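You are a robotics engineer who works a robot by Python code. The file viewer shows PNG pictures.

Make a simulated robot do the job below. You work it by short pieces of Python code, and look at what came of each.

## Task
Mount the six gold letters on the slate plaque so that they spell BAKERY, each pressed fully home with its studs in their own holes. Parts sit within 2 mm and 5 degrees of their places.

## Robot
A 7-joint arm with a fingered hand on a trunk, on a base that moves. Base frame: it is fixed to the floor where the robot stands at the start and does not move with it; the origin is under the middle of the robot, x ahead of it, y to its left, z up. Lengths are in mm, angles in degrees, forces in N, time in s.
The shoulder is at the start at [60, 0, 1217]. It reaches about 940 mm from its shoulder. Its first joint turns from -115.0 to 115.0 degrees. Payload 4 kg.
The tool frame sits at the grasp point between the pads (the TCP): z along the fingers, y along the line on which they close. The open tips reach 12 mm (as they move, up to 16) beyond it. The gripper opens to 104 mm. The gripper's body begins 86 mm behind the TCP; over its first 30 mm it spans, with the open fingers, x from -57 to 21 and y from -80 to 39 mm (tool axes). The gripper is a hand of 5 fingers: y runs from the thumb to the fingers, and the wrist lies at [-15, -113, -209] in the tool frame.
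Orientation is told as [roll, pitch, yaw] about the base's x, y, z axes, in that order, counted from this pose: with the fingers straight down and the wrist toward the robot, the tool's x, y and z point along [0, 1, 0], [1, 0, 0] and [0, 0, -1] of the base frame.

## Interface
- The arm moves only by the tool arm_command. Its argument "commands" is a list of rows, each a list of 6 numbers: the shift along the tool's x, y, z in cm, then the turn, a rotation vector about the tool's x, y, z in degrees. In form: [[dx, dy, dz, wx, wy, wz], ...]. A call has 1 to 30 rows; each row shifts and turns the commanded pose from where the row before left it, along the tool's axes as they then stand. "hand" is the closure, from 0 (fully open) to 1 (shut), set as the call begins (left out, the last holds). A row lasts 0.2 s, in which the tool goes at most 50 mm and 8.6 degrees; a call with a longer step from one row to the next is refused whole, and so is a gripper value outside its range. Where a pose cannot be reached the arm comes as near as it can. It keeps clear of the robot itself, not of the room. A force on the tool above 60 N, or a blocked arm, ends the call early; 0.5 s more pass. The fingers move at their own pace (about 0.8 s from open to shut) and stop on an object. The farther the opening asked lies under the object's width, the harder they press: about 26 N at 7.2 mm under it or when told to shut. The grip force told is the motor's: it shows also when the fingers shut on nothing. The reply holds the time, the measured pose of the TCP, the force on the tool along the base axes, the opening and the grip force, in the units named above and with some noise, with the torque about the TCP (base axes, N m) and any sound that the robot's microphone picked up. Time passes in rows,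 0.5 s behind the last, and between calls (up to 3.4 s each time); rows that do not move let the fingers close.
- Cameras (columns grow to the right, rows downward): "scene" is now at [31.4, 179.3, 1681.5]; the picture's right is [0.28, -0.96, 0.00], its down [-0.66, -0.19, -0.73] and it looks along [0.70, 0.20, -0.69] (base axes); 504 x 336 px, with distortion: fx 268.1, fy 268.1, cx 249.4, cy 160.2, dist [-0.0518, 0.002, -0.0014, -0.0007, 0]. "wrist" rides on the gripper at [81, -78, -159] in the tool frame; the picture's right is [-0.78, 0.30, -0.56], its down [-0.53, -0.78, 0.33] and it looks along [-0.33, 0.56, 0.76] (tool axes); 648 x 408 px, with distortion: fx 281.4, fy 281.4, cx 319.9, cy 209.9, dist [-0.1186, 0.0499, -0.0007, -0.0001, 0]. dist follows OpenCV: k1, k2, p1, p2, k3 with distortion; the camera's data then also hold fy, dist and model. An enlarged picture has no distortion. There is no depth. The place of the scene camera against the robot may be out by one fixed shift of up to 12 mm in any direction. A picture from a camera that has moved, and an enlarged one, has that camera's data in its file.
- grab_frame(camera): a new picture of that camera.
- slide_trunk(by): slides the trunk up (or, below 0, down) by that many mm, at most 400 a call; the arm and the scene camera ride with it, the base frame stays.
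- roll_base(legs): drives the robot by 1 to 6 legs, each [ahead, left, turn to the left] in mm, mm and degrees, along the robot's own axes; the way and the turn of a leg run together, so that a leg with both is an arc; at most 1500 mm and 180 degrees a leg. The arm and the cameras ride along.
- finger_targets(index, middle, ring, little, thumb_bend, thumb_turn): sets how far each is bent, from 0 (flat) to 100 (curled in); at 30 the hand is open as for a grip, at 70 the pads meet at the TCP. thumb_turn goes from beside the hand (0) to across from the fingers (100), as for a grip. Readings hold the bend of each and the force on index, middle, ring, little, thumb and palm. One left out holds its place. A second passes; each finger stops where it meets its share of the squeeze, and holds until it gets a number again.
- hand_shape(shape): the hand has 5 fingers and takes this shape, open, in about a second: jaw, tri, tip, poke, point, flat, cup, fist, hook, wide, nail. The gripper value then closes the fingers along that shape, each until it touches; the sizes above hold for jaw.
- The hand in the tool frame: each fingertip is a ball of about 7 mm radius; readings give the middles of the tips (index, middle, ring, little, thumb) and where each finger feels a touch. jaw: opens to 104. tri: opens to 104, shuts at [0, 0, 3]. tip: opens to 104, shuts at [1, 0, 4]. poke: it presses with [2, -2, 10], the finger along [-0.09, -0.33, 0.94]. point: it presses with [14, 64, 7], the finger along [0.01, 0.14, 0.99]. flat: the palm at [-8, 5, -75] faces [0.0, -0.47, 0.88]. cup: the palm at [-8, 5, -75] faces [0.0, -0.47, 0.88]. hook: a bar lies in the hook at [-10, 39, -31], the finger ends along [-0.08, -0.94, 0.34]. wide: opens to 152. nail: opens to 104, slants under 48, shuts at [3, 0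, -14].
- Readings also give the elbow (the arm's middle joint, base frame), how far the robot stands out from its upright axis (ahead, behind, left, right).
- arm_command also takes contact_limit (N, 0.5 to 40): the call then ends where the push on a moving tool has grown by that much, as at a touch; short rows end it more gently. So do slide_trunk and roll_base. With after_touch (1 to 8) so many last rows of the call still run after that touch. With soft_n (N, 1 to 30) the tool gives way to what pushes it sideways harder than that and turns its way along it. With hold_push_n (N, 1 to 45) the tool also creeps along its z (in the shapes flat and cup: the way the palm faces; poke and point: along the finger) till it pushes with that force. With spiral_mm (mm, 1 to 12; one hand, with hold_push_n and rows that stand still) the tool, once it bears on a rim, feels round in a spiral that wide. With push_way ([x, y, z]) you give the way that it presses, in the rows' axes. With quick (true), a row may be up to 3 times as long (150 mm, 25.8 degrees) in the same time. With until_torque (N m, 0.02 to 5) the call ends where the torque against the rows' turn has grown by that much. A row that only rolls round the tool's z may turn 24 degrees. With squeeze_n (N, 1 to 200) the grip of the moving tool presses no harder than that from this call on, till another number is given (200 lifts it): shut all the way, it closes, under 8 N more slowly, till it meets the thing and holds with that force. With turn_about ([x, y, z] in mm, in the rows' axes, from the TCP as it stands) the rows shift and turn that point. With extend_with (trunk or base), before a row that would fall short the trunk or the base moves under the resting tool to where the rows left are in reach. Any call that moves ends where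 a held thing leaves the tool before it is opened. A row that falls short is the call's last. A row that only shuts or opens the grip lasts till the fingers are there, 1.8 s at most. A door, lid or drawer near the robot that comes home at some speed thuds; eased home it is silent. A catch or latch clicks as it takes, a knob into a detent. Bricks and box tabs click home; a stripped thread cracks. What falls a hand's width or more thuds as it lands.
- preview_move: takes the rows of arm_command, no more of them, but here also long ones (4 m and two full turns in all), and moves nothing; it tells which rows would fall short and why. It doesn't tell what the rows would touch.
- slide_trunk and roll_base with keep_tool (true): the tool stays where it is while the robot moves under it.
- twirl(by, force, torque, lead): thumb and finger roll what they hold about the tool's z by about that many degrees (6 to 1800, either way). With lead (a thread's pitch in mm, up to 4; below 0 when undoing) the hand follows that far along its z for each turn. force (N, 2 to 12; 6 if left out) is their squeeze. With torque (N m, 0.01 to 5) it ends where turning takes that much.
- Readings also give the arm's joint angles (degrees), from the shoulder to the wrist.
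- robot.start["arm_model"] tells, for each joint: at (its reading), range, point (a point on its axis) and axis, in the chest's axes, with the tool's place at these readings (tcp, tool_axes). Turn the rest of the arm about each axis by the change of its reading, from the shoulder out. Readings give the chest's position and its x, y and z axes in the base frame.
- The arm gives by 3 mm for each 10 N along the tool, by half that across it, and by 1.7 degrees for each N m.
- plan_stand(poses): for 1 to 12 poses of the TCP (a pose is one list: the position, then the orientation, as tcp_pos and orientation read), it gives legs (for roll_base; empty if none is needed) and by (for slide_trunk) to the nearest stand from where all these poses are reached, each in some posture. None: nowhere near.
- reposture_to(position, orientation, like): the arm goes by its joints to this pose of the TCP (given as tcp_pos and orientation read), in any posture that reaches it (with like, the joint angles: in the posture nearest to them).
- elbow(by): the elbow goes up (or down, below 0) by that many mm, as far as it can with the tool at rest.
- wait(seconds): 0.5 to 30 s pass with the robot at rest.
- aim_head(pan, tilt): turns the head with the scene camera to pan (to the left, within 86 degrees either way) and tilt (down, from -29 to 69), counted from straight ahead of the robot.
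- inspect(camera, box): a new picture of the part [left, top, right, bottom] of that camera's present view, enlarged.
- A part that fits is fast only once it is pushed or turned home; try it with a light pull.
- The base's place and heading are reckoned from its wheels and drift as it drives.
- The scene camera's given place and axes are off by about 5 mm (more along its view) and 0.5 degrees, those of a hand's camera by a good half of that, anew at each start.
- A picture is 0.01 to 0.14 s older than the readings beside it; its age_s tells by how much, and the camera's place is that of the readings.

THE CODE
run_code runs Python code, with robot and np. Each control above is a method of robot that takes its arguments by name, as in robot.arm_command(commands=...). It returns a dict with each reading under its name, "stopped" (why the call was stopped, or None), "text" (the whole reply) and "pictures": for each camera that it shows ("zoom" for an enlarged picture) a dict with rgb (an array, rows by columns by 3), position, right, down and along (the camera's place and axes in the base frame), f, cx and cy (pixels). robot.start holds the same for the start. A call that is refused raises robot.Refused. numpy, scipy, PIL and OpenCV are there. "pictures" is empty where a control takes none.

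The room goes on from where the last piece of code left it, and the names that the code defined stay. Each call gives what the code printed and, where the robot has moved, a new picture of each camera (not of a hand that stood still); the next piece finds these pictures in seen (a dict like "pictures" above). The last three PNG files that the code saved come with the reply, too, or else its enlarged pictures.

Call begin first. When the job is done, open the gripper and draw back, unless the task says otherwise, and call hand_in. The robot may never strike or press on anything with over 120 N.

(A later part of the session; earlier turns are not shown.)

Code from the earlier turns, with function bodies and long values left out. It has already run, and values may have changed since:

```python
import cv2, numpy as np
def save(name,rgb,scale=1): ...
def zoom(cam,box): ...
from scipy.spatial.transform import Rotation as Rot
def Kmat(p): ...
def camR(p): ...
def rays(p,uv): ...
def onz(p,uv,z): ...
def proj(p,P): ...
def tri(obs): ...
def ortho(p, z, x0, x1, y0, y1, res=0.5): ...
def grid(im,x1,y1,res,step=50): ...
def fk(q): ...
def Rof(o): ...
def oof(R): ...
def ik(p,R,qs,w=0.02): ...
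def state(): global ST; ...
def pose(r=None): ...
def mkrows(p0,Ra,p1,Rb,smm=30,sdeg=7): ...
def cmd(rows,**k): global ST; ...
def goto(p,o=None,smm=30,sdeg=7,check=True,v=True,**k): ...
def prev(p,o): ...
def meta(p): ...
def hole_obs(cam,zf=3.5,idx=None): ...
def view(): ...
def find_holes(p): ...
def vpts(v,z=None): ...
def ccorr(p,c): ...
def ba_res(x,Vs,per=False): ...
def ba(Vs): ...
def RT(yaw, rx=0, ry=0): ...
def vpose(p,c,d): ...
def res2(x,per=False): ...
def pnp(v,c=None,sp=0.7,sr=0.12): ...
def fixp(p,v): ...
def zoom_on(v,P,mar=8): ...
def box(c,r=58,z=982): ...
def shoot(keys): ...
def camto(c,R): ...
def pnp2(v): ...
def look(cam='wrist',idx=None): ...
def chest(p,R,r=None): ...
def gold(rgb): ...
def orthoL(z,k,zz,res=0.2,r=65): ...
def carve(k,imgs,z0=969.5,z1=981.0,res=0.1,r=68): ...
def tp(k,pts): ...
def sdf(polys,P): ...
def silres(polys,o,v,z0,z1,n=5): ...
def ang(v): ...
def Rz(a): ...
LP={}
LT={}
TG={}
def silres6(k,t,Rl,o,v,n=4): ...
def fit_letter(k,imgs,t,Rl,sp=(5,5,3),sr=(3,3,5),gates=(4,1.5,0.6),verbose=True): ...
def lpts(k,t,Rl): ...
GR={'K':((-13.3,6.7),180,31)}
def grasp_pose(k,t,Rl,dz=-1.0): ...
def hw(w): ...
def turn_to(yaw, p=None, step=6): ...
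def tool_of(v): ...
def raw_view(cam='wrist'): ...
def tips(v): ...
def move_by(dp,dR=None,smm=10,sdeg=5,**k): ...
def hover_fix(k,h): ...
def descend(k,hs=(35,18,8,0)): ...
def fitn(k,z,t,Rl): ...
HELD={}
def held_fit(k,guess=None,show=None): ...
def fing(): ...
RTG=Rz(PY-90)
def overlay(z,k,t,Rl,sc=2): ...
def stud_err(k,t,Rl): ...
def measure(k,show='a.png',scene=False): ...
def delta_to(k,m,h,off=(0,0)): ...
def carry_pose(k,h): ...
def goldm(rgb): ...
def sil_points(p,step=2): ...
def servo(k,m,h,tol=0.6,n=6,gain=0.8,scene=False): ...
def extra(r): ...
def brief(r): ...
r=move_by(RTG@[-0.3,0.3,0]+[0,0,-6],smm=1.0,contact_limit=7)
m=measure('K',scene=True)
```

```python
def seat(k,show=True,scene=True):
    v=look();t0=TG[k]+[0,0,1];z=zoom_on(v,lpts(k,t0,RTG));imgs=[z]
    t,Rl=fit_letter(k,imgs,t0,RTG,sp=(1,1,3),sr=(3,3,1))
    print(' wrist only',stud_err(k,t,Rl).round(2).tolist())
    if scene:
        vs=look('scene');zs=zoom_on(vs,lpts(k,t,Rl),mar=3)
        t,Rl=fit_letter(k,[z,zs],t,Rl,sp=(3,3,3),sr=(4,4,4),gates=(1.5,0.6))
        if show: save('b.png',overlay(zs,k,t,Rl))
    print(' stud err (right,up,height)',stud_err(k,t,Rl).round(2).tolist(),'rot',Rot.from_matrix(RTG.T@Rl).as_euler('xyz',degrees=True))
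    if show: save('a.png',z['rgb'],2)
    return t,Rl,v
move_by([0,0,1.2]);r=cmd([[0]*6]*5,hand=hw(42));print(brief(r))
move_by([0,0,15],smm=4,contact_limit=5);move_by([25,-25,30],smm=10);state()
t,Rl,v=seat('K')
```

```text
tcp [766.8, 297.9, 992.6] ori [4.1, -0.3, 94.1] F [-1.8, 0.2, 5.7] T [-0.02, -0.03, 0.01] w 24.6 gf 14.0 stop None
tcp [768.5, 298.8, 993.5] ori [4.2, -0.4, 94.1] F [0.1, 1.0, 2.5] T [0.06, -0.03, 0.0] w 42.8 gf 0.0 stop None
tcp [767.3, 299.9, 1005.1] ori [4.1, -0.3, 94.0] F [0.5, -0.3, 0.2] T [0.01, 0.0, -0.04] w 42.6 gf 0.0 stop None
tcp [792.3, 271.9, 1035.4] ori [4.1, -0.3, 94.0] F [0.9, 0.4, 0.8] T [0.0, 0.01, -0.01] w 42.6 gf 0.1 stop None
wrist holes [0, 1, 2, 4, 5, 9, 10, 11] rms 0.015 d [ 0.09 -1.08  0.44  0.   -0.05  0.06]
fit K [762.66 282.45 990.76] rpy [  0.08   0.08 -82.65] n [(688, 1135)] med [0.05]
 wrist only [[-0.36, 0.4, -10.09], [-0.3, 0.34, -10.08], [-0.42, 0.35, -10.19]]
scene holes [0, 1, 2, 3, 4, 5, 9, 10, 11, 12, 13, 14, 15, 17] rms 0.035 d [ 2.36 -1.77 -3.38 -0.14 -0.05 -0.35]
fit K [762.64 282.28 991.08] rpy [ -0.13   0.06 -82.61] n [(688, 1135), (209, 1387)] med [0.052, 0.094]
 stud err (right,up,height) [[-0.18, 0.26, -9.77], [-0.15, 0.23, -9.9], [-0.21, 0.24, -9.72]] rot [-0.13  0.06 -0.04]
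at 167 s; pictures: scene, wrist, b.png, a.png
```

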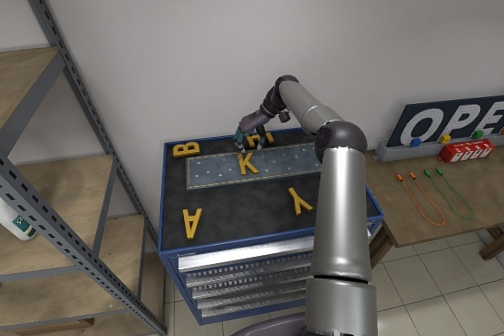

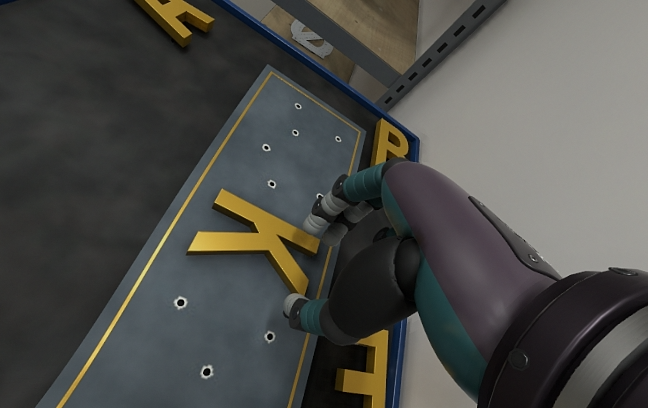

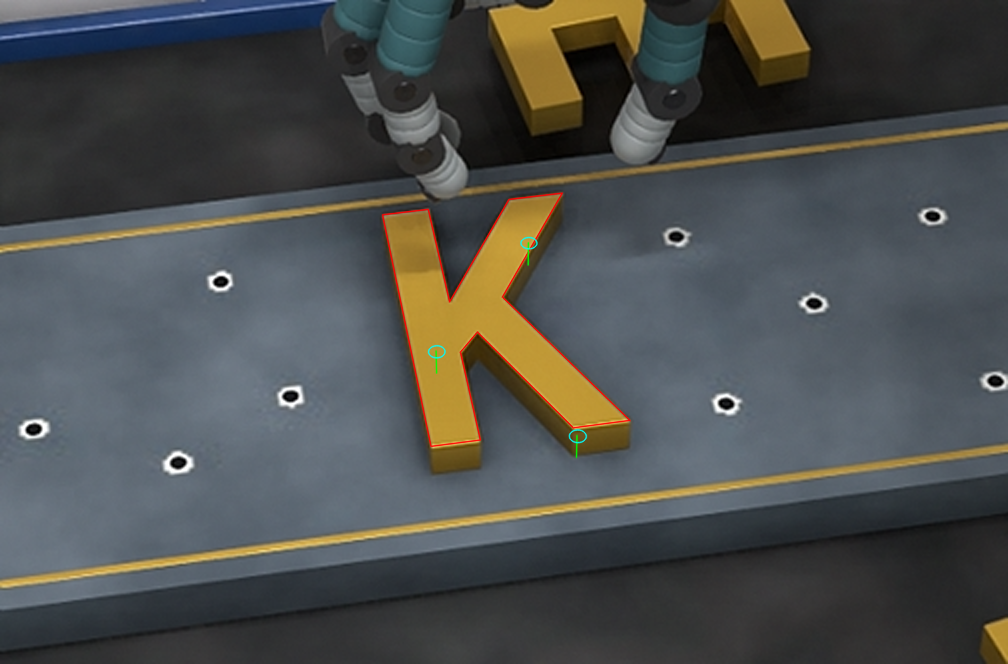

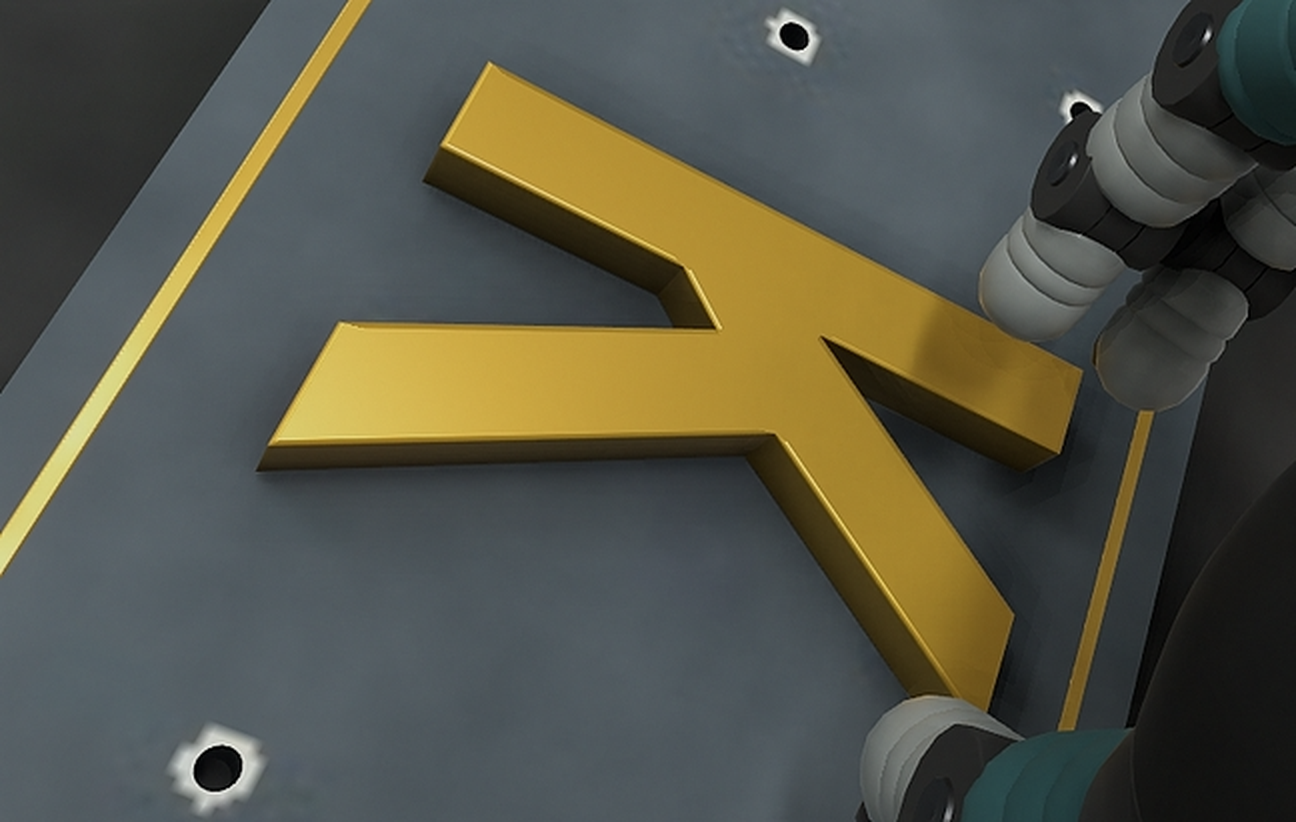

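```python
ST=robot.hand_shape(shape='poke');print(ST['fingertips'])
def press(k,uv,F=15,yaw=None):
    P=TG[k]+RTG@np.array([*uv,0]);Rt=pose()[1] if yaw is None else Rof([0,0,yaw])
    tip=np.array(ST['fingertips'][0])
    goto(P+[0,0,7+10]-Rt@tip,Rt,smm=12,v=False)
    state();v=look();pt,Rt=tool_of(v);tp_=pt+Rt@np.array(ST['fingertips'][0]);d=P+[0,0,7+3]-tp_;print(' tip off',d)
    move_by(d,smm=4,contact_limit=5)
    r=move_by([0,0,-16],smm=1.5,contact_limit=F);state();fing();extra(ST)
    v=look();print(' tip in letter',(tool_of(v)[0]+tool_of(v)[1]@np.array(ST['fingertips'][0])-TG[k])@RTG)
    move_by([0,0,22],smm=6)
press('K',(-9,2),yaw=92)
move_by([25,-25,25],smm=10);state()
t,Rl,v=seat('K')
```

```text
[[1.3, 5.9, 4.7], [-9.2, -4.3, -45.1], [-25.4, -7.2, -51.2], [-38.2, -8.8, -58.3], [10.6, 1.0, -38.7]]
wrist holes [0, 1, 2, 4, 5, 9, 10] rms 0.014 d [-0.47  0.37 -0.5   0.01  0.06  0.03]
 tip off [ 1.63  6.4  -8.07]
tcp [766.0, 294.0, 1005.3] ori [0.0, -0.1, 92.1] F [0.8, -0.6, 0.6] T [-0.02, -0.03, 0.0] w 0.0 gf 0.0 stop None
 NOTE ['heard: snap', "stopped in row 9: the force on the tool changed by as much as was asked; the commanded pose now lies on the row's line, as far along as the tool got"]
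tcp [768.4, 293.5, 1003.3] ori [-0.1, -0.3, 92.2] F [-0.8, -2.4, 4.5] T [0.01, 0.03, 0.02] w 0.0 gf 0.0 stop stopped in row 9: the force on the tool changed by as much as was asked; the commanded pose now lies on the row's line, as far along as the tool got
 w 0.0 gf 0.1 ff [5.7, 0.0, 0.0, 0.1, 0.0, 0.1] F [-0.3, -1.73, 4.36]
wrist holes [0, 1, 2, 4, 5, 9, 10] rms 0.009 d [-1.41 -0.57  0.38  0.06  0.04  0.07]
 tip in letter [-10.78   4.39   9.38]
tcp [768.5, 294.6, 1022.7] ori [-0.2, -0.1, 92.1] F [0.1, -0.3, 0.3] T [0.02, -0.01, -0.02] w 0.0 gf 0.1 stop None
tcp [791.9, 266.7, 1048.2] ori [-0.2, -0.2, 92.1] F [-0.4, 0.1, 0.1] T [-0.02, -0.04, 0.03] w 0.0 gf 0.1 stop None
wrist holes [0, 1, 2, 3, 4, 5, 9, 10, 11] rms 0.017 d [-0.7  -0.19  0.61  0.   -0.14 -0.07]
fit K [762.61 282.19 990.48] rpy [  0.1    0.08 -82.68] n [(704, 1227)] med [0.055]
 wrist only [[-0.1, 0.33, -10.37], [-0.03, 0.26, -10.35], [-0.18, 0.27, -10.49]]
scene holes [0, 1, 2, 3, 4, 5, 9, 10, 11, 12, 13, 14, 15, 16, 17] rms 0.030 d [ 2.21 -1.86 -3.43 -0.14 -0.05 -0.34]
fit K [762.42 281.76 991.29] rpy [ -0.12   0.03 -82.62] n [(708, 1227), (208, 1404)] med [0.069, 0.104]
 stud err (right,up,height) [[0.31, -0.02, -9.58], [0.35, -0.05, -9.68], [0.27, -0.05, -9.52]] rot [-0.12  0.03 -0.05]
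at 177 s; pictures: scene, wrist, b.png, a.png
```

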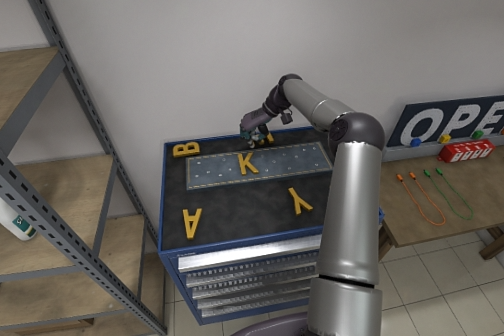

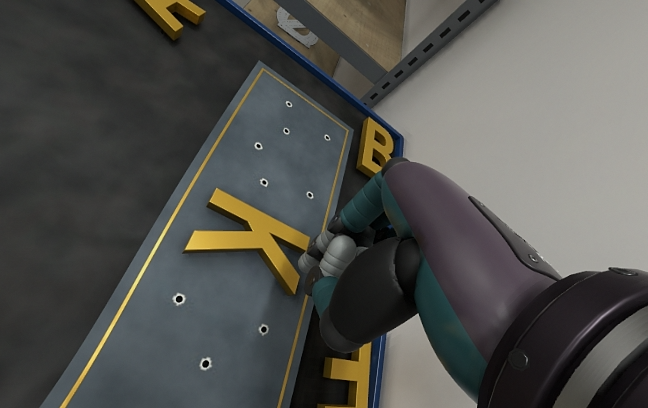

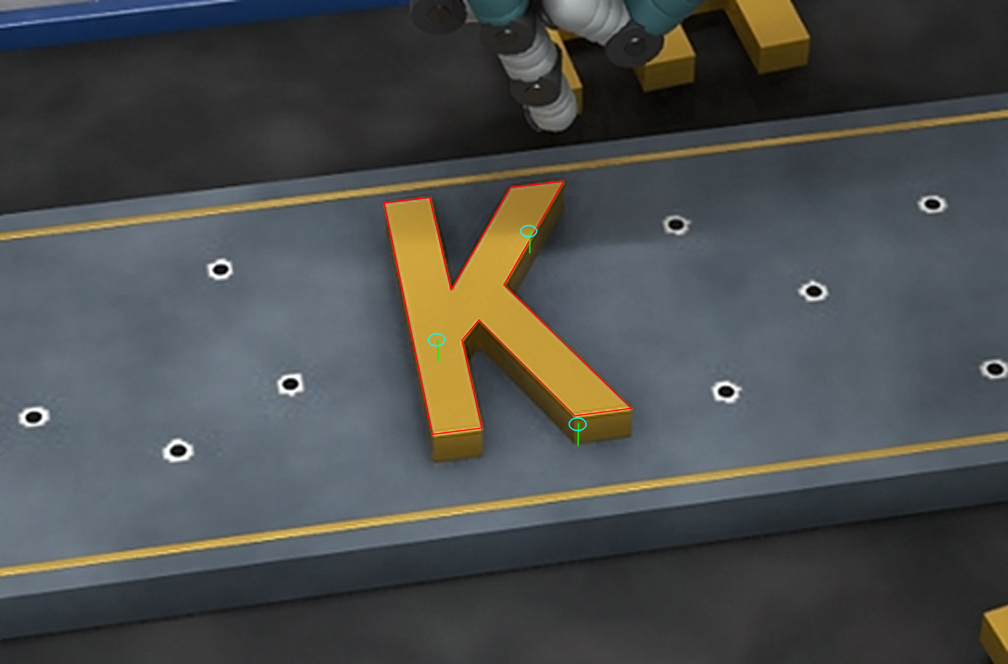

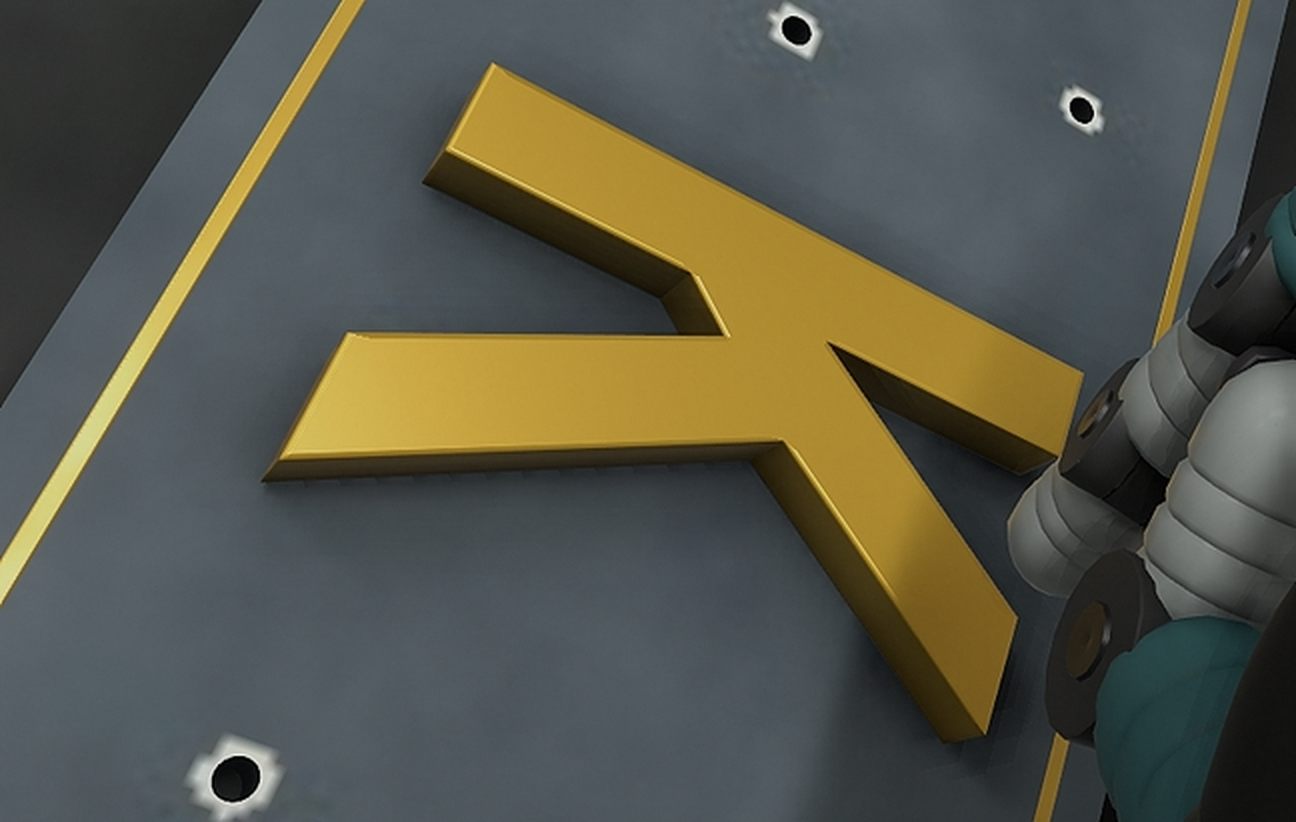

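```python
print([p.round(1).tolist() for p in LP['R']]);print([p.round(1).tolist() for p in LP['B']])
def com(k):
    g=np.stack(np.meshgrid(np.arange(-30,30,.5),np.arange(-48,48,.5)),-1).reshape(-1,2);return g[sdf(LP[k],g)<0].mean(0)
for k in 'BAKERY': print(k,com(k))
def ball_u(k,w,side):
    us=side*np.arange(45,-45,-0.1);d=sdf(LP[k],np.c_[us,np.full(len(us),w)]);return us[np.argmax(d<7)]
print([(w,round(ball_u('R',w,1),1)) for w in range(-16,32,3)])
move_by([-30,0,50],smm=20)
ST=robot.hand_shape(shape='tri');cmd([[0]*6]*4,hand=hw(62))
turn_to(20,[720,170,1130]);turn_to(-50,[680,60,1120])
```

```text
[[[28.8, -47.8], [12.6, -47.7], [-1.3, -12.3], [-14.2, -12.2], [-14.4, -47.7], [-28.8, -47.7], [-28.8, 47.6], [2.1, 47.8], [8.2, 47.1], [13.7, 44.9], [18.4, 41.2], [21.8, 36.0], [24.2, 29.6], [25.4, 21.5], [25.2, 13.4], [23.5, 5.4], [20.3, -1.2], [16.7, -5.4], [12.6, -8.4]], [[-14.3, 4.9], [-14.3, 30.5], [2.4, 30.5], [6.9, 28.9], [9.7, 25.0], [10.9, 19.1], [10.4, 12.5], [8.1, 8.0], [4.8, 5.4], [1.4, 4.9]]]
[[[-28.5, 47.5], [3.1, 47.6], [9.2, 46.7], [13.9, 44.9], [17.6, 42.5], [21.3, 38.4], [23.8, 32.7], [24.8, 26.6], [24.9, 20.2], [23.7, 13.6], [21.8, 9.0], [19.0, 5.3], [15.6, 2.7], [21.1, -0.3], [25.2, -5.3], [27.6, -11.0], [28.5, -17.5], [28.4, -24.1], [27.2, -30.9], [24.2, -37.5], [20.2, -42.2], [15.4, -45.2], [10.6, -46.8], [5.4, -47.5], [-28.5, -47.6]], [[-13.6, 31.0], [2.0, 31.3], [6.7, 29.7], [8.8, 26.7], [10.0, 20.7], [9.4, 16.0], [8.1, 12.8], [5.0, 10.2], [0.0, 10.0], [-13.5, 9.9]], [[-13.6, -6.5], [3.3, -6.3], [8.4, -7.6], [11.9, -10.7], [13.6, -17.0], [13.1, -23.8], [10.9, -28.3], [7.4, -30.4], [3.1, -31.8], [-13.5, -31.0]]]
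B [-2.92 -0.29]
A [-0.02 -4.27]
K [-6.63 -0.05]
E [-4.56 -0.27]
R [-3.73  2.96]
Y [0.05 8.17]
[(-16, np.float64(23.2)), (-13, np.float64(22.0)), (-10, np.float64(21.9)), (-7, np.float64(24.5)), (-4, np.float64(26.7)), (-1, np.float64(28.1)), (2, np.float64(29.6)), (5, np.float64(30.5)), (8, np.float64(31.1)), (11, np.float64(31.8)), (14, np.float64(32.1)), (17, np.float64(32.2)), (20, np.float64(32.3)), (23, np.float64(32.2)), (26, np.float64(31.8)), (29, np.float64(31.3))]
tcp [761.5, 267.3, 1098.9] ori [-0.2, -0.1, 92.1] F [0.2, 0.8, 0.7] T [-0.01, 0.02, -0.02] w 0.0 gf 0.1 stop None
tcp [720.1, 172.0, 1130.6] ori [0.3, 0.2, 20.1] F [-0.5, 0.0, 0.2] T [-0.01, 0.02, 0.04] w 62.6 gf 0.1 stop None q [28.9, 28.7, 18.1, 93.5, 17.4, 26.9, -41.0] elbow [315.6, 115.6, 1519.6]
tcp [681.2, 61.2, 1119.9] ori [-0.1, -0.6, -50.0] F [0.6, 0.2, -0.5] T [0.03, 0.0, -0.01] w 62.6 gf 0.0 stop None q [-23.9, 33.6, -49.3, 100.0, -0.5, 27.7, 44.4] elbow [325.6, 280.8, 1504.8]
at 187 s; pictures: scene, wrist
```

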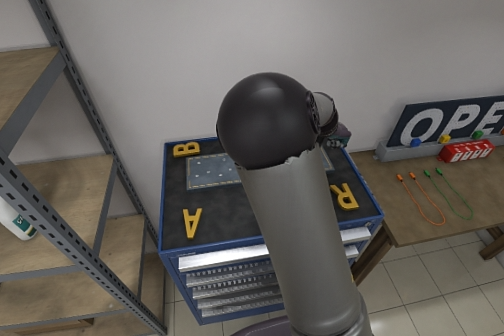

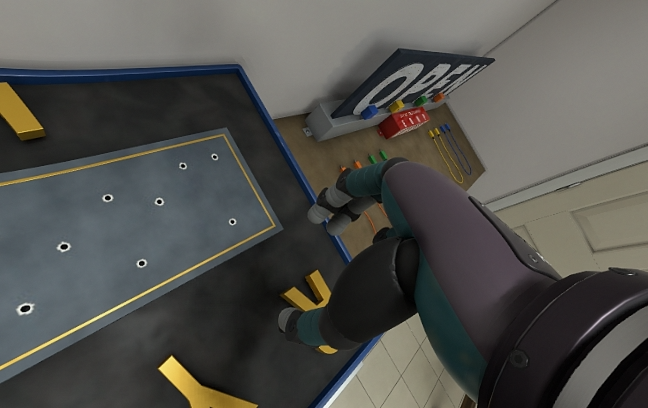

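```python
GR['R']=((-7.1,-11),180,43.4)
def grasp_pose(k,t,Rl,dz=-0.7):
    g,a,w=GR[k];yaw=ang(Rl[:,0])+a
    return t+Rl@np.array([*g,0])+[0,0,dz],(yaw+180)%360-180
cmd([[0]*6]*2,hand=hw(58))
p,yaw=grasp_pose('R',*LT['R']);print(p,yaw);turn_to(yaw,p+[0,0,60])
print(descend('R'))
```

```text
[623.73 -24.63 980.3 ] -82.91351881224062
tcp [624.3, -25.6, 1039.1] ori [0.2, 0.4, -82.9] F [-0.1, 0.1, 1.4] T [-0.02, 0.05, 0.0] w 57.8 gf 0.0 stop None q [-19.9, 49.2, -55.9, 101.4, 8.3, 32.0, 65.0] elbow [393.5, 300.6, 1441.2]
fit R [610.59 -17.72 980.66] rpy [-0.06 -0.06 97.16] n [(631, 780)] med [0.025]
goal [622.39 -23.4  979.97] -82.83970033397316 tool [ 622.72  -25.25 1040.03] [  0.09   0.25 -82.92]
tcp [623.8, -25.1, 1015.9] ori [-0.1, -0.1, -82.9] F [-0.1, -0.7, -0.4] T [-0.01, 0.01, 0.0] w 57.8 gf 0.1 stop None
fit R [612.28 -17.77 980.42] rpy [-0.23 -0.1  97.14] n [(566, 775)] med [0.022]
goal [624.07 -23.44 979.76] -82.86194476994922 tool [ 624.14  -24.84 1014.2 ] [  0.02  -0.03 -82.91]
tcp [622.2, -22.4, 997.4] ori [-0.1, -0.1, -83.0] F [0.6, 0.8, -0.3] T [-0.01, 0.04, 0.04] w 57.8 gf 0.0 stop None
fit R [612.08 -17.23 980.77] rpy [-0.17 -0.   97.07] n [(525, 788)] med [0.022]
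goal [623.87 -22.92 980.1 ] -82.93323011193496 tool [623.14 -21.39 997.96] [ -0.15  -0.11 -83.01]
tcp [622.9, -24.8, 988.4] ori [-0.1, -0.1, -82.9] F [0.5, 0.0, -0.2] T [-0.01, -0.02, -0.03] w 57.8 gf 0.0 stop None
fit R [611.39 -18.43 980.02] rpy [-0.25 -0.   97.2 ] n [(491, 782)] med [0.022]
goal [623.2  -24.09 979.36] -82.79960245972666 tool [623.43 -24.91 987.39] [ -0.1  -0.1 -82.9]
tcp [624.1, -24.3, 979.9] ori [-0.1, -0.1, -83.0] F [0.1, 0.0, 0.8] T [0.02, 0.0, 0.02] w 57.8 gf 0.0 stop None
fit R [611.81 -19.01 980.49] rpy [-0.17  0.02 97.14] n [(477, 823)] med [0.023]
goal [623.6  -24.69 979.82] -82.8603494487848 tool [623.89 -25.15 979.92] [ -0.12  -0.11 -82.96]
left [-0.29  0.46 -0.1 ]
[[-43.51 -20.34  -4.79]
 [-42.78  -1.95  -3.4 ]
 [ 28.9  -11.27  -3.76]]
True
at 197 s; pictures: scene, wrist, a.png
```

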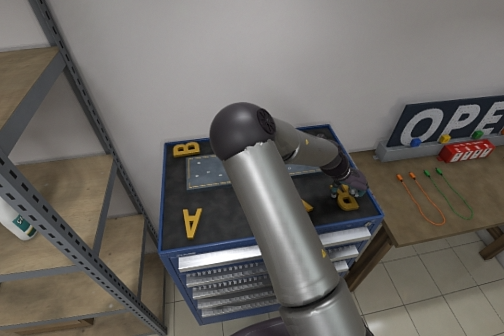

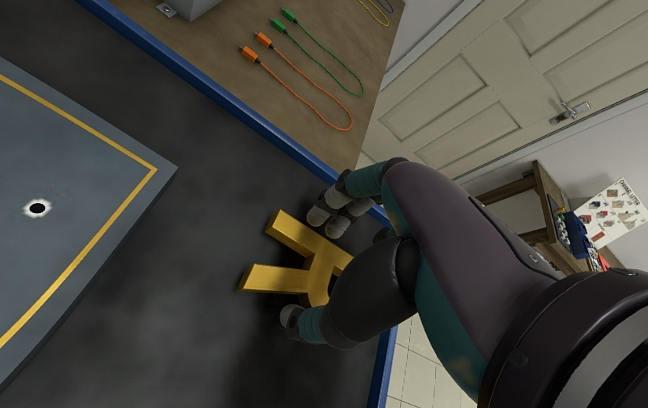

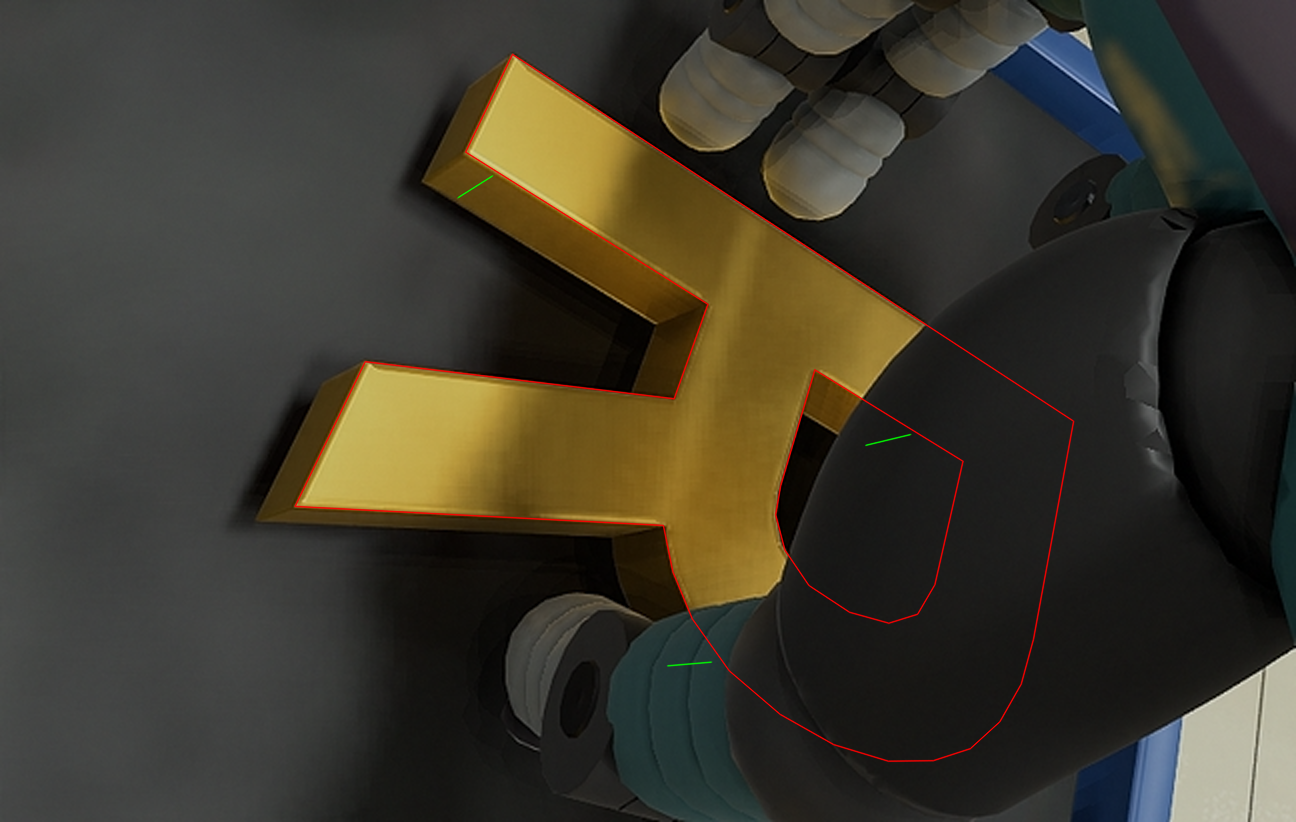

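```python
def grip(k,sq=14):
    cmd([[0]*6]*8,hand=1,squeeze_n=sq);fing();extra(ST)
    held_fit(k,LT[k])
    move_by([0,0,25],smm=5);state();fing()
    return held_fit(k,show='a.png')
grip('R')
assert ST['width']>30 and abs(HELD['R'][0][2])<4
move_by([30,40,110],smm=20)
turn_to(0,[720,130,1130]);turn_to(80,[760,140,1090])
held_fit('R')
p,Rt=carry_pose('R',30);print(p,oof(Rt),prev(p,Rt)[:150])
goto(p,Rt,smm=15);state();print(ST['joint angles'],ST['elbow'])
m=measure('R',scene=True)
```

```text
w 35.2 gf 14.8 ff [7.0, 6.5, 0.0, 0.0, 13.5, 0.0] F [0.08, 0.0, -0.01]
fit R [611.98 -17.75 980.68] rpy [-0.19 -0.26 97.22] n [(428, 631)] med [0.025]
 in tool [-10.94  -8.82  -0.76] [  -0.3    -0.38 -179.82] tips [[-32.6, -19.7, -4.3], [-33.6, -1.8, -4.5], [19.9, -10.4, -4.2]]
tcp [621.0, -25.2, 1005.1] ori [-0.1, 0.3, -82.8] F [0.3, 0.4, -0.4] T [0.01, 0.01, -0.01] w 35.2 gf 13.8 stop None
 w 35.2 gf 13.8 ff [7.0, 6.5, 0.0, 0.0, 13.5, 0.1] F [-0.03, 0.17, -0.57]
fit R [ 609.53  -17.56 1006.26] rpy [-0.11 -1.06 97.23] n [(440, 712)] med [0.031]
 in tool [-10.87  -8.84  -0.87] [  -0.1    -0.63 -179.85] tips [[-32.6, -19.7, -4.2], [-33.6, -1.8, -4.5], [19.9, -10.3, -4.4]]
tcp [650.1, 16.4, 1112.9] ori [-0.1, 0.3, -82.8] F [-0.4, -0.5, -1.0] T [0.01, 0.0, -0.01] w 35.2 gf 14.0 stop None
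tcp [722.8, 132.8, 1129.4] ori [0.1, -0.6, -0.2] F [-0.3, 0.1, -0.4] T [-0.03, -0.01, -0.02] w 35.7 gf 13.9 stop None q [15.9, 26.1, 0.4, 96.5, 13.1, 20.6, -18.4] elbow [311.6, 156.1, 1527.5]
tcp [757.6, 135.9, 1091.6] ori [0.5, 0.3, 80.2] F [0.4, -0.1, -0.4] T [0.03, 0.02, 0.04] w 35.7 gf 13.9 stop None q [37.8, 57.9, 34.5, 55.6, 8.5, 72.3, -92.6] elbow [416.9, 29.6, 1398.2]
fit R [ 768.56  126.67 1090.26] rpy [ -1.29  -0.38 -99.94] n [(427, 1116)] med [0.045]
 in tool [-11.27  -8.67  -0.1 ] [ -0.78  -0.02 179.99] tips [[-32.4, -20.1, -4.1], [-33.4, -2.2, -4.1], [20.1, -10.6, -3.6]]
[ 770.79  130.39 1030.63] [-0.78 -0.02 97.44] every row is in reach
fingertips at the last pose, as now bent (base frame): [[760.0, 155.0, 1027.0], [778.0, 158.0, 1028.0], [796.0, 131.0, 1098.0], 
tcp [771.1, 131.8, 1032.4] ori [-0.6, 0.1, 97.4] F [0.2, -0.1, -0.1] T [0.0, 0.0, 0.01] w 36.2 gf 14.2 stop None
[33.2, 70.1, 34.6, 41.4, 3.1, 83.4, -107.3] [457.1, 33.5, 1332.5]
wrist holes [0, 1, 2, 3, 4, 5, 10, 13, 14, 15, 17] rms 0.022 d [-0.56  0.09  0.34  0.04 -0.05 -0.07]
fit R [ 783.16  122.81 1031.34] rpy [ -1.05   0.07 -83.29] n [(427, 903)] med [0.048]
scene holes [1, 2, 3, 4, 5, 9, 10, 11, 13, 14, 16, 17] rms 0.039 d [ 1.96 -1.73 -3.85 -0.14 -0.08 -0.35]
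 wrist only [[0.82, -0.16, 29.94], [-0.05, -0.11, 31.23], [0.56, -0.66, 30.26]]
fit R [ 782.94  122.37 1032.15] rpy [ -0.8   -0.22 -83.53] n [(428, 903), (180, 1333)] med [0.082, 0.146]
 stud err (right,up,height) [[1.47, -0.25, 30.78], [0.31, -0.2, 31.76], [1.12, -0.92, 31.22]] rot [-0.8  -0.22 -0.96]
at 214 s; pictures: scene, wrist, b.png, a.png
```

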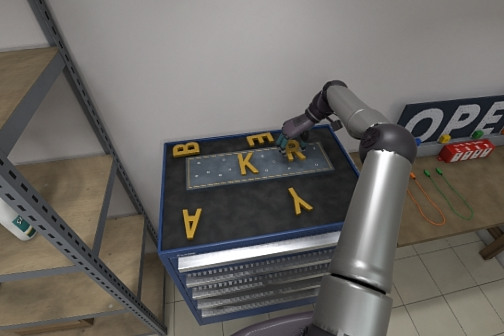

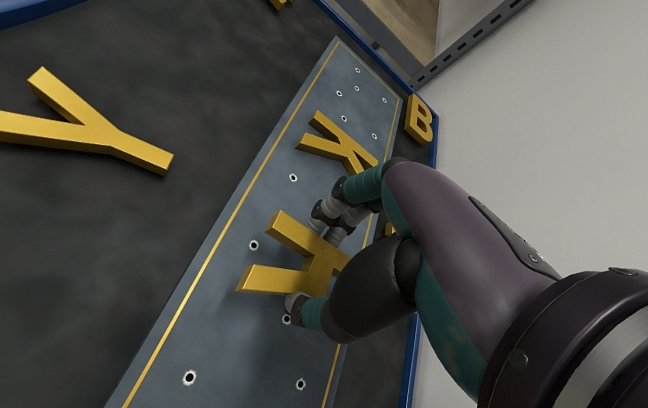

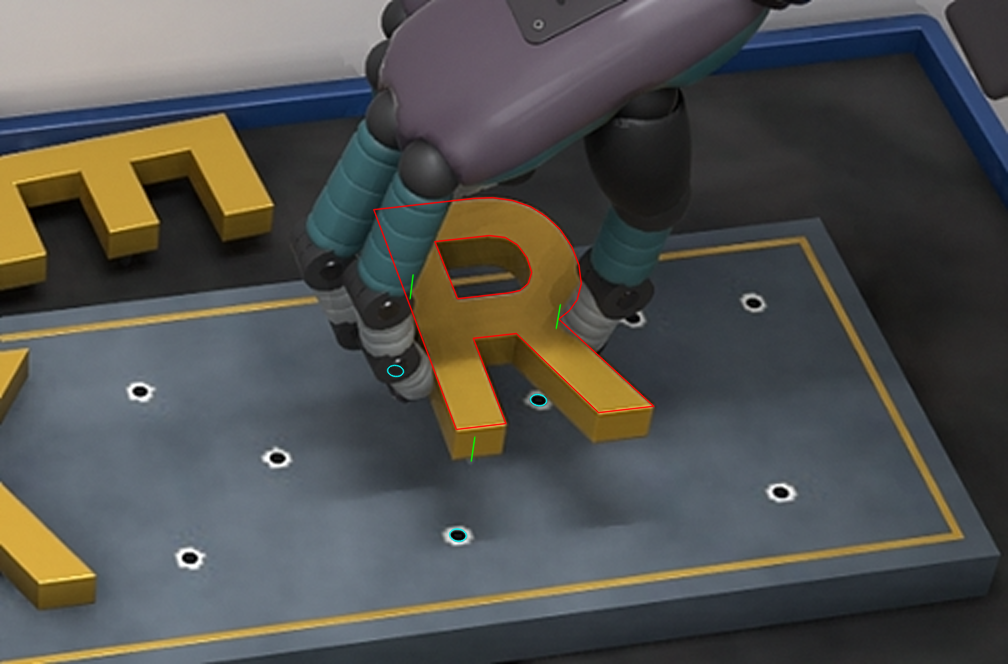

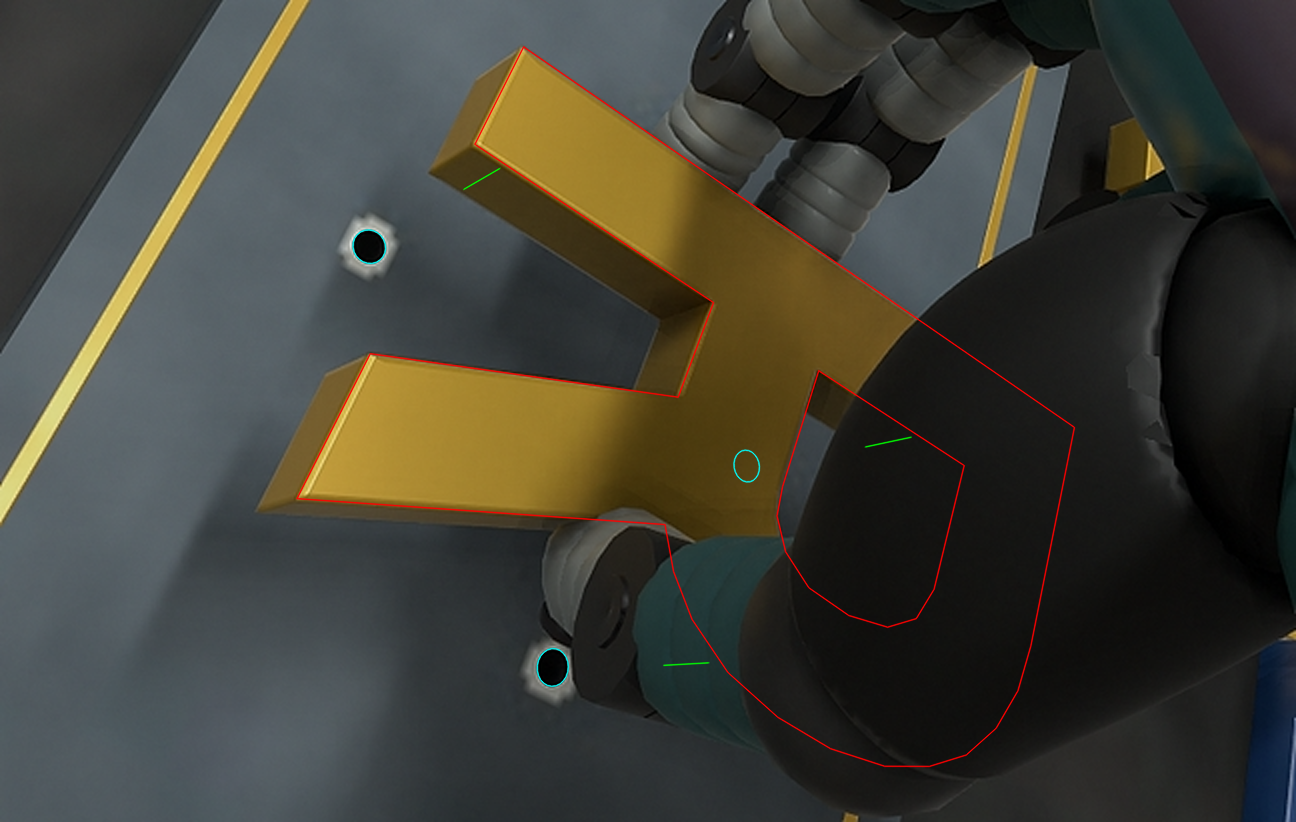

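```python
m=measure('R')
dp,dR=delta_to('R',m,8);move_by(dp,dR,smm=5,contact_limit=4);state();m=measure('R')
m,ok=servo('R',m,2.0,tol=0.7,n=6,gain=0.9)
if ok:
    r=move_by([0,0,-8],smm=1.5,contact_limit=4);state();fing()
    m=measure('R',scene=True)
```

```text
wrist holes [0, 1, 2, 3, 4, 5, 10, 13, 14, 15, 17] rms 0.022 d [-0.56  0.09  0.34  0.04 -0.05 -0.07]
fit R [ 783.16  122.82 1031.34] rpy [ -1.04   0.09 -83.31] n [(421, 900)] med [0.054]
 stud err (right,up,height) [[0.82, -0.15, 29.95], [-0.07, -0.1, 31.22], [0.55, -0.66, 30.25]] rot [-1.04  0.09 -0.74]
tcp [773.1, 132.9, 1009.8] ori [-1.8, 0.0, 98.4] F [-0.5, -0.3, 0.1] T [-0.02, 0.0, -0.02] w 36.2 gf 14.0 stop None
wrist holes [0, 1, 2, 3, 4, 5, 10, 13, 15, 17] rms 0.032 d [-0.36 -0.47 -1.06 -0.06  0.04  0.04]
fit R [ 784.73  123.66 1009.69] rpy [  0.29   0.13 -82.34] n [(423, 837)] med [0.036]
 stud err (right,up,height) [[-0.33, 1.7, 9.01], [-0.04, 1.73, 8.66], [-0.26, 1.85, 8.82]] rot [0.29 0.13 0.23]
cmd [ 0.13 -1.48 -6.1 ] [-0.26 -0.12 -0.2 ]
tcp [771.1, 133.3, 1003.4] ori [-1.9, 0.1, 98.4] F [0.0, -0.5, -0.3] T [-0.03, 0.03, 0.01] w 36.2 gf 14.0 stop None
wrist holes [0, 1, 2, 3, 4, 5, 10, 15, 17] rms 0.019 d [-1.41 -1.53 -0.46 -0.04 -0.06 -0.09]
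fit R [ 782.36  124.79 1003.17] rpy [  0.33   0.04 -82.14] n [(420, 844)] med [0.029]
 stud err (right,up,height) [[-1.83, -0.56, 2.48], [-1.3, -0.53, 2.08], [-1.69, -0.27, 2.34]] rot [0.33 0.04 0.43]
cmd [ 1.38  0.53 -0.21] [-0.3  -0.04 -0.38]
tcp [771.3, 131.9, 1001.5] ori [-1.6, 0.4, 98.0] F [0.0, 0.3, -0.3] T [0.02, 0.03, -0.04] w 36.2 gf 14.1 stop None
wrist holes [0, 1, 2, 3, 4, 5, 10, 15, 17] rms 0.021 d [-1.09  0.12  0.18 -0.01  0.02 -0.02]
fit R [ 782.79  123.35 1002.36] rpy [  0.16  -0.43 -82.46] n [(420, 845)] med [0.029]
 stud err (right,up,height) [[-0.0, -0.28, 1.42], [0.15, -0.24, 1.22], [0.03, -0.2, 1.66]] rot [ 0.16 -0.43  0.11]
aligned
tcp [771.7, 131.4, 995.6] ori [-1.7, 0.5, 97.8] F [0.8, 1.3, 0.2] T [0.0, 0.0, -0.03] w 36.1 gf 14.1 stop None
 w 36.1 gf 13.8 ff [7.5, 6.3, 0.0, 0.0, 14.0, 0.0] F [-0.4, 0.47, -0.23]
wrist holes [0, 1, 2, 3, 4, 5, 10, 15, 17] rms 0.025 d [-0.51 -1.14  0.02 -0.04 -0.04 -0.11]
fit R [783.96 123.37 995.49] rpy [ -0.24  -0.48 -82.23] n [(419, 846)] med [0.029]
scene holes [0, 1, 2, 3, 4, 5, 9, 10, 11, 16, 17] rms 0.029 d [ 2.   -1.56 -3.79 -0.15 -0.08 -0.35]
 wrist only [[0.04, 0.65, -5.68], [0.47, 0.69, -5.39], [0.15, 0.89, -5.26]]
fit R [783.75 123.03 996.15] rpy [ -0.25  -0.76 -82.3 ] n [(421, 846), (176, 1420)] med [0.058, 0.132]
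 stud err (right,up,height) [[0.49, 0.42, -5.12], [0.83, 0.46, -4.82], [0.57, 0.61, -4.51]] rot [-0.25 -0.76  0.27]
at 220 s; pictures: scene, wrist, b.png, a.png
```

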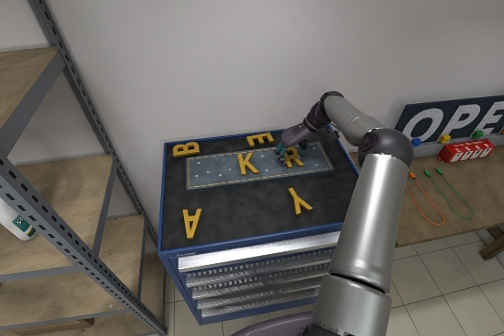

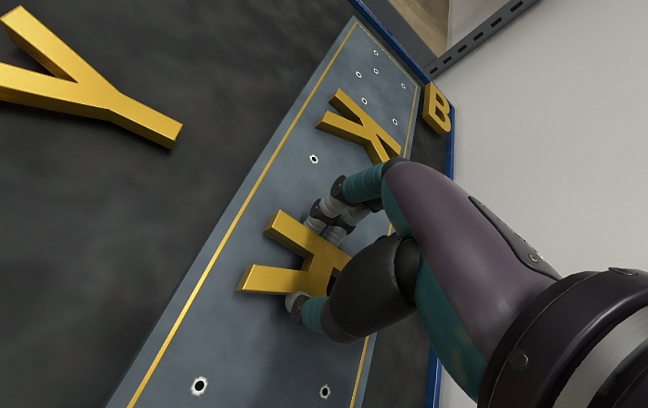

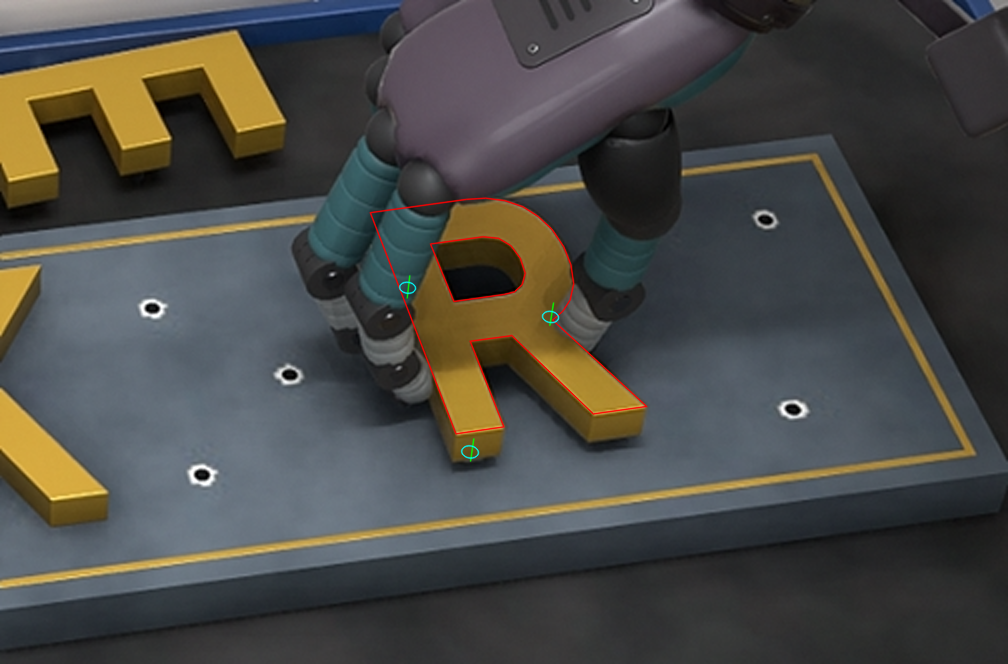

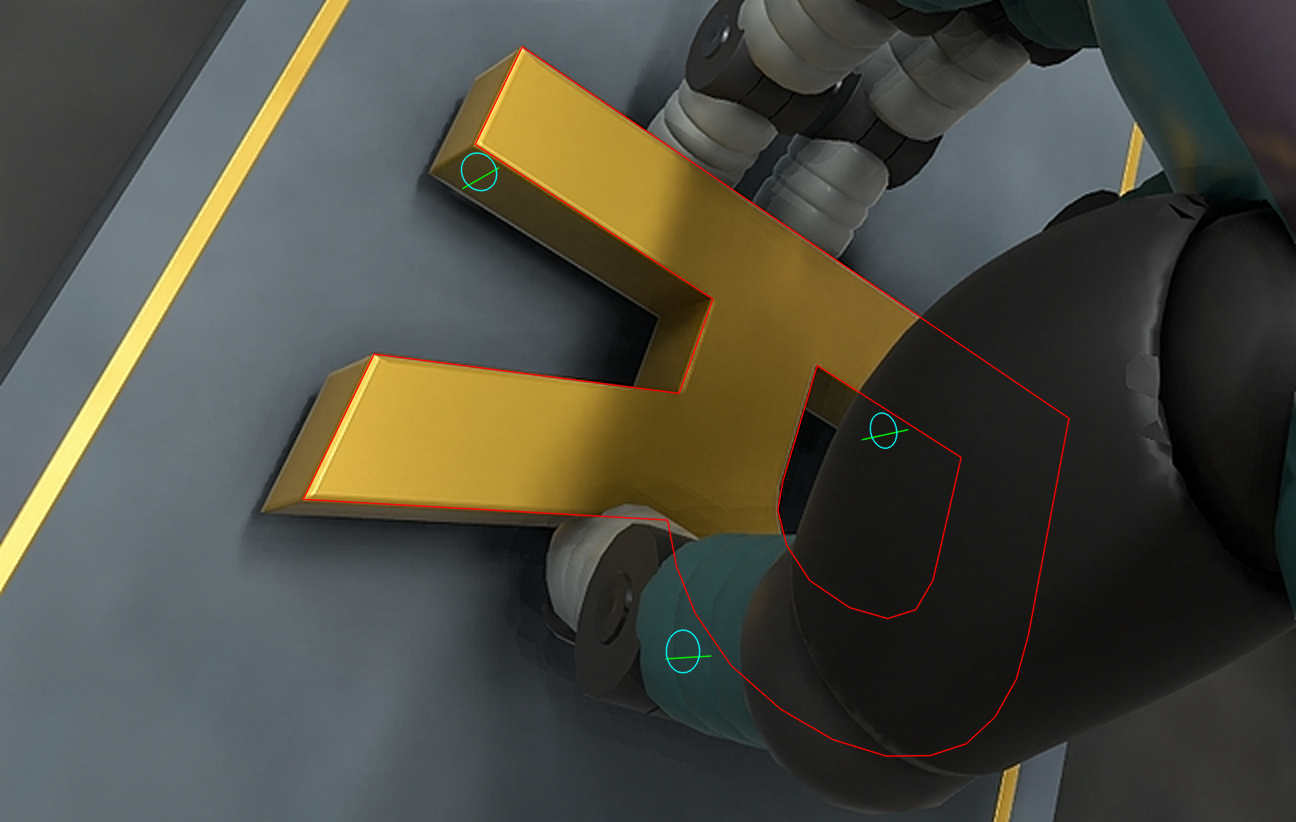

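```python
def release(w):
    r=cmd([[0]*6]*5,hand=hw(w));print(brief(r))
    move_by([0,0,16],smm=4,contact_limit=5);move_by([0,0,35],smm=10)
def poke():
    global ST
    ST=robot.hand_shape(shape='poke');state();state()
move_by([-0.4,0,-2.5],smm=1,contact_limit=4)
release(52);state()
t,Rl,v=seat('R',scene=False)
assert stud_err('R',t,Rl)[:,2].max()<-6
poke();press('R',(-4,-3),yaw=92)
move_by([25,-25,25],smm=10);state()
t,Rl,v=seat('R')
```

```text
tcp [772.0, 131.4, 993.9] ori [-1.7, 0.5, 97.8] F [-0.6, 0.2, -0.4] T [0.02, 0.02, -0.01] w 36.1 gf 13.0 stop None
tcp [772.0, 131.3, 993.8] ori [-1.7, 0.4, 97.9] F [0.0, -0.2, 0.6] T [0.01, 0.01, 0.0] w 53.2 gf 0.2 stop None
tcp [772.1, 131.5, 1008.6] ori [-1.8, 0.4, 97.8] F [0.0, -0.2, 0.6] T [0.02, 0.0, 0.01] w 53.2 gf 0.0 stop None
tcp [771.1, 131.3, 1044.0] ori [-1.2, 0.5, 97.8] F [0.2, -0.4, 0.5] T [0.01, 0.01, 0.01] w 53.2 gf 0.1 stop None
wrist holes [0, 1, 2, 3, 4, 5, 10, 11, 15, 17] rms 0.021 d [ 0.19 -0.78 -0.01 -0.02 -0.03 -0.02]
fit R [784.11 123.69 989.36] rpy [  0.62   0.87 -82.55] n [(570, 1079)] med [0.05]
 wrist only [[-0.61, 1.29, -10.88], [-0.58, 1.32, -11.64], [-0.62, 1.3, -11.7]]
 stud err (right,up,height) [[-0.61, 1.29, -10.88], [-0.58, 1.32, -11.64], [-0.62, 1.3, -11.7]] rot [0.62 0.87 0.02]
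wrist holes [0, 1, 2, 3, 4, 5, 9, 10, 11, 15, 17] rms 0.019 d [-0.25 -0.82  0.17 -0.01 -0.01 -0.05]
 tip off [-0.01  0.   -4.84]
tcp [783.2, 127.6, 1003.7] ori [-0.2, -0.3, 91.7] F [0.6, 0.2, -0.2] T [0.02, 0.01, 0.02] w 0.0 gf 0.0 stop None
 NOTE ['heard: snap', "stopped in row 9: the force on the tool changed by as much as was asked; the commanded pose now lies on the row's line, as far along as the tool got"]
tcp [782.6, 126.5, 1003.7] ori [-0.1, -0.5, 91.6] F [-1.4, 0.0, 2.4] T [0.01, 0.01, 0.0] w 0.0 gf 0.2 stop stopped in row 9: the force on the tool changed by as much as was asked; the commanded pose now lies on the row's line, as far along as the tool got
 w 0.0 gf 0.1 ff [2.8, 0.0, 0.0, 0.1, 0.0, 0.0] F [-0.72, -0.34, 3.01]
wrist holes [0, 1, 2, 3, 4, 5, 9, 10, 11, 15, 17] rms 0.022 d [ 0.09  0.24 -0.12 -0.05  0.06  0.02]
 tip in letter [-2.42 -1.53  9.47]
tcp [784.9, 126.5, 1024.4] ori [-0.1, -0.1, 91.7] F [0.3, -0.3, 1.9] T [0.0, 0.01, 0.01] w 0.0 gf 0.0 stop None
tcp [807.1, 100.9, 1047.2] ori [-0.1, -0.1, 91.7] F [-0.5, 0.3, -0.1] T [0.02, 0.0, -0.03] w 0.0 gf 0.2 stop None
wrist holes [0, 1, 2, 3, 4, 5, 9, 10, 11, 15, 16, 17] rms 0.018 d [-0.61 -0.    0.45 -0.02 -0.08  0.02]
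fit R [783.51 123.58 989.92] rpy [  0.36   0.56 -82.49] n [(740, 1251)] med [0.068]
 wrist only [[-0.49, 0.56, -10.57], [-0.39, 0.6, -11.01], [-0.48, 0.61, -11.09]]
scene holes [0, 1, 3, 4, 5, 9, 10, 11, 15, 16, 17] rms 0.035 d [ 2.47 -1.65 -3.29 -0.14 -0.03 -0.35]
fit R [783.35 123.08 991.09] rpy [ -0.16  -0.05 -82.28] n [(740, 1251), (258, 1611)] med [0.109, 0.177]
 stud err (right,up,height) [[0.11, 0.07, -9.89], [0.48, 0.1, -9.7], [0.2, 0.27, -9.8]] rot [-0.16 -0.05  0.29]
at 238 s; pictures: scene, wrist, b.png, a.png
```

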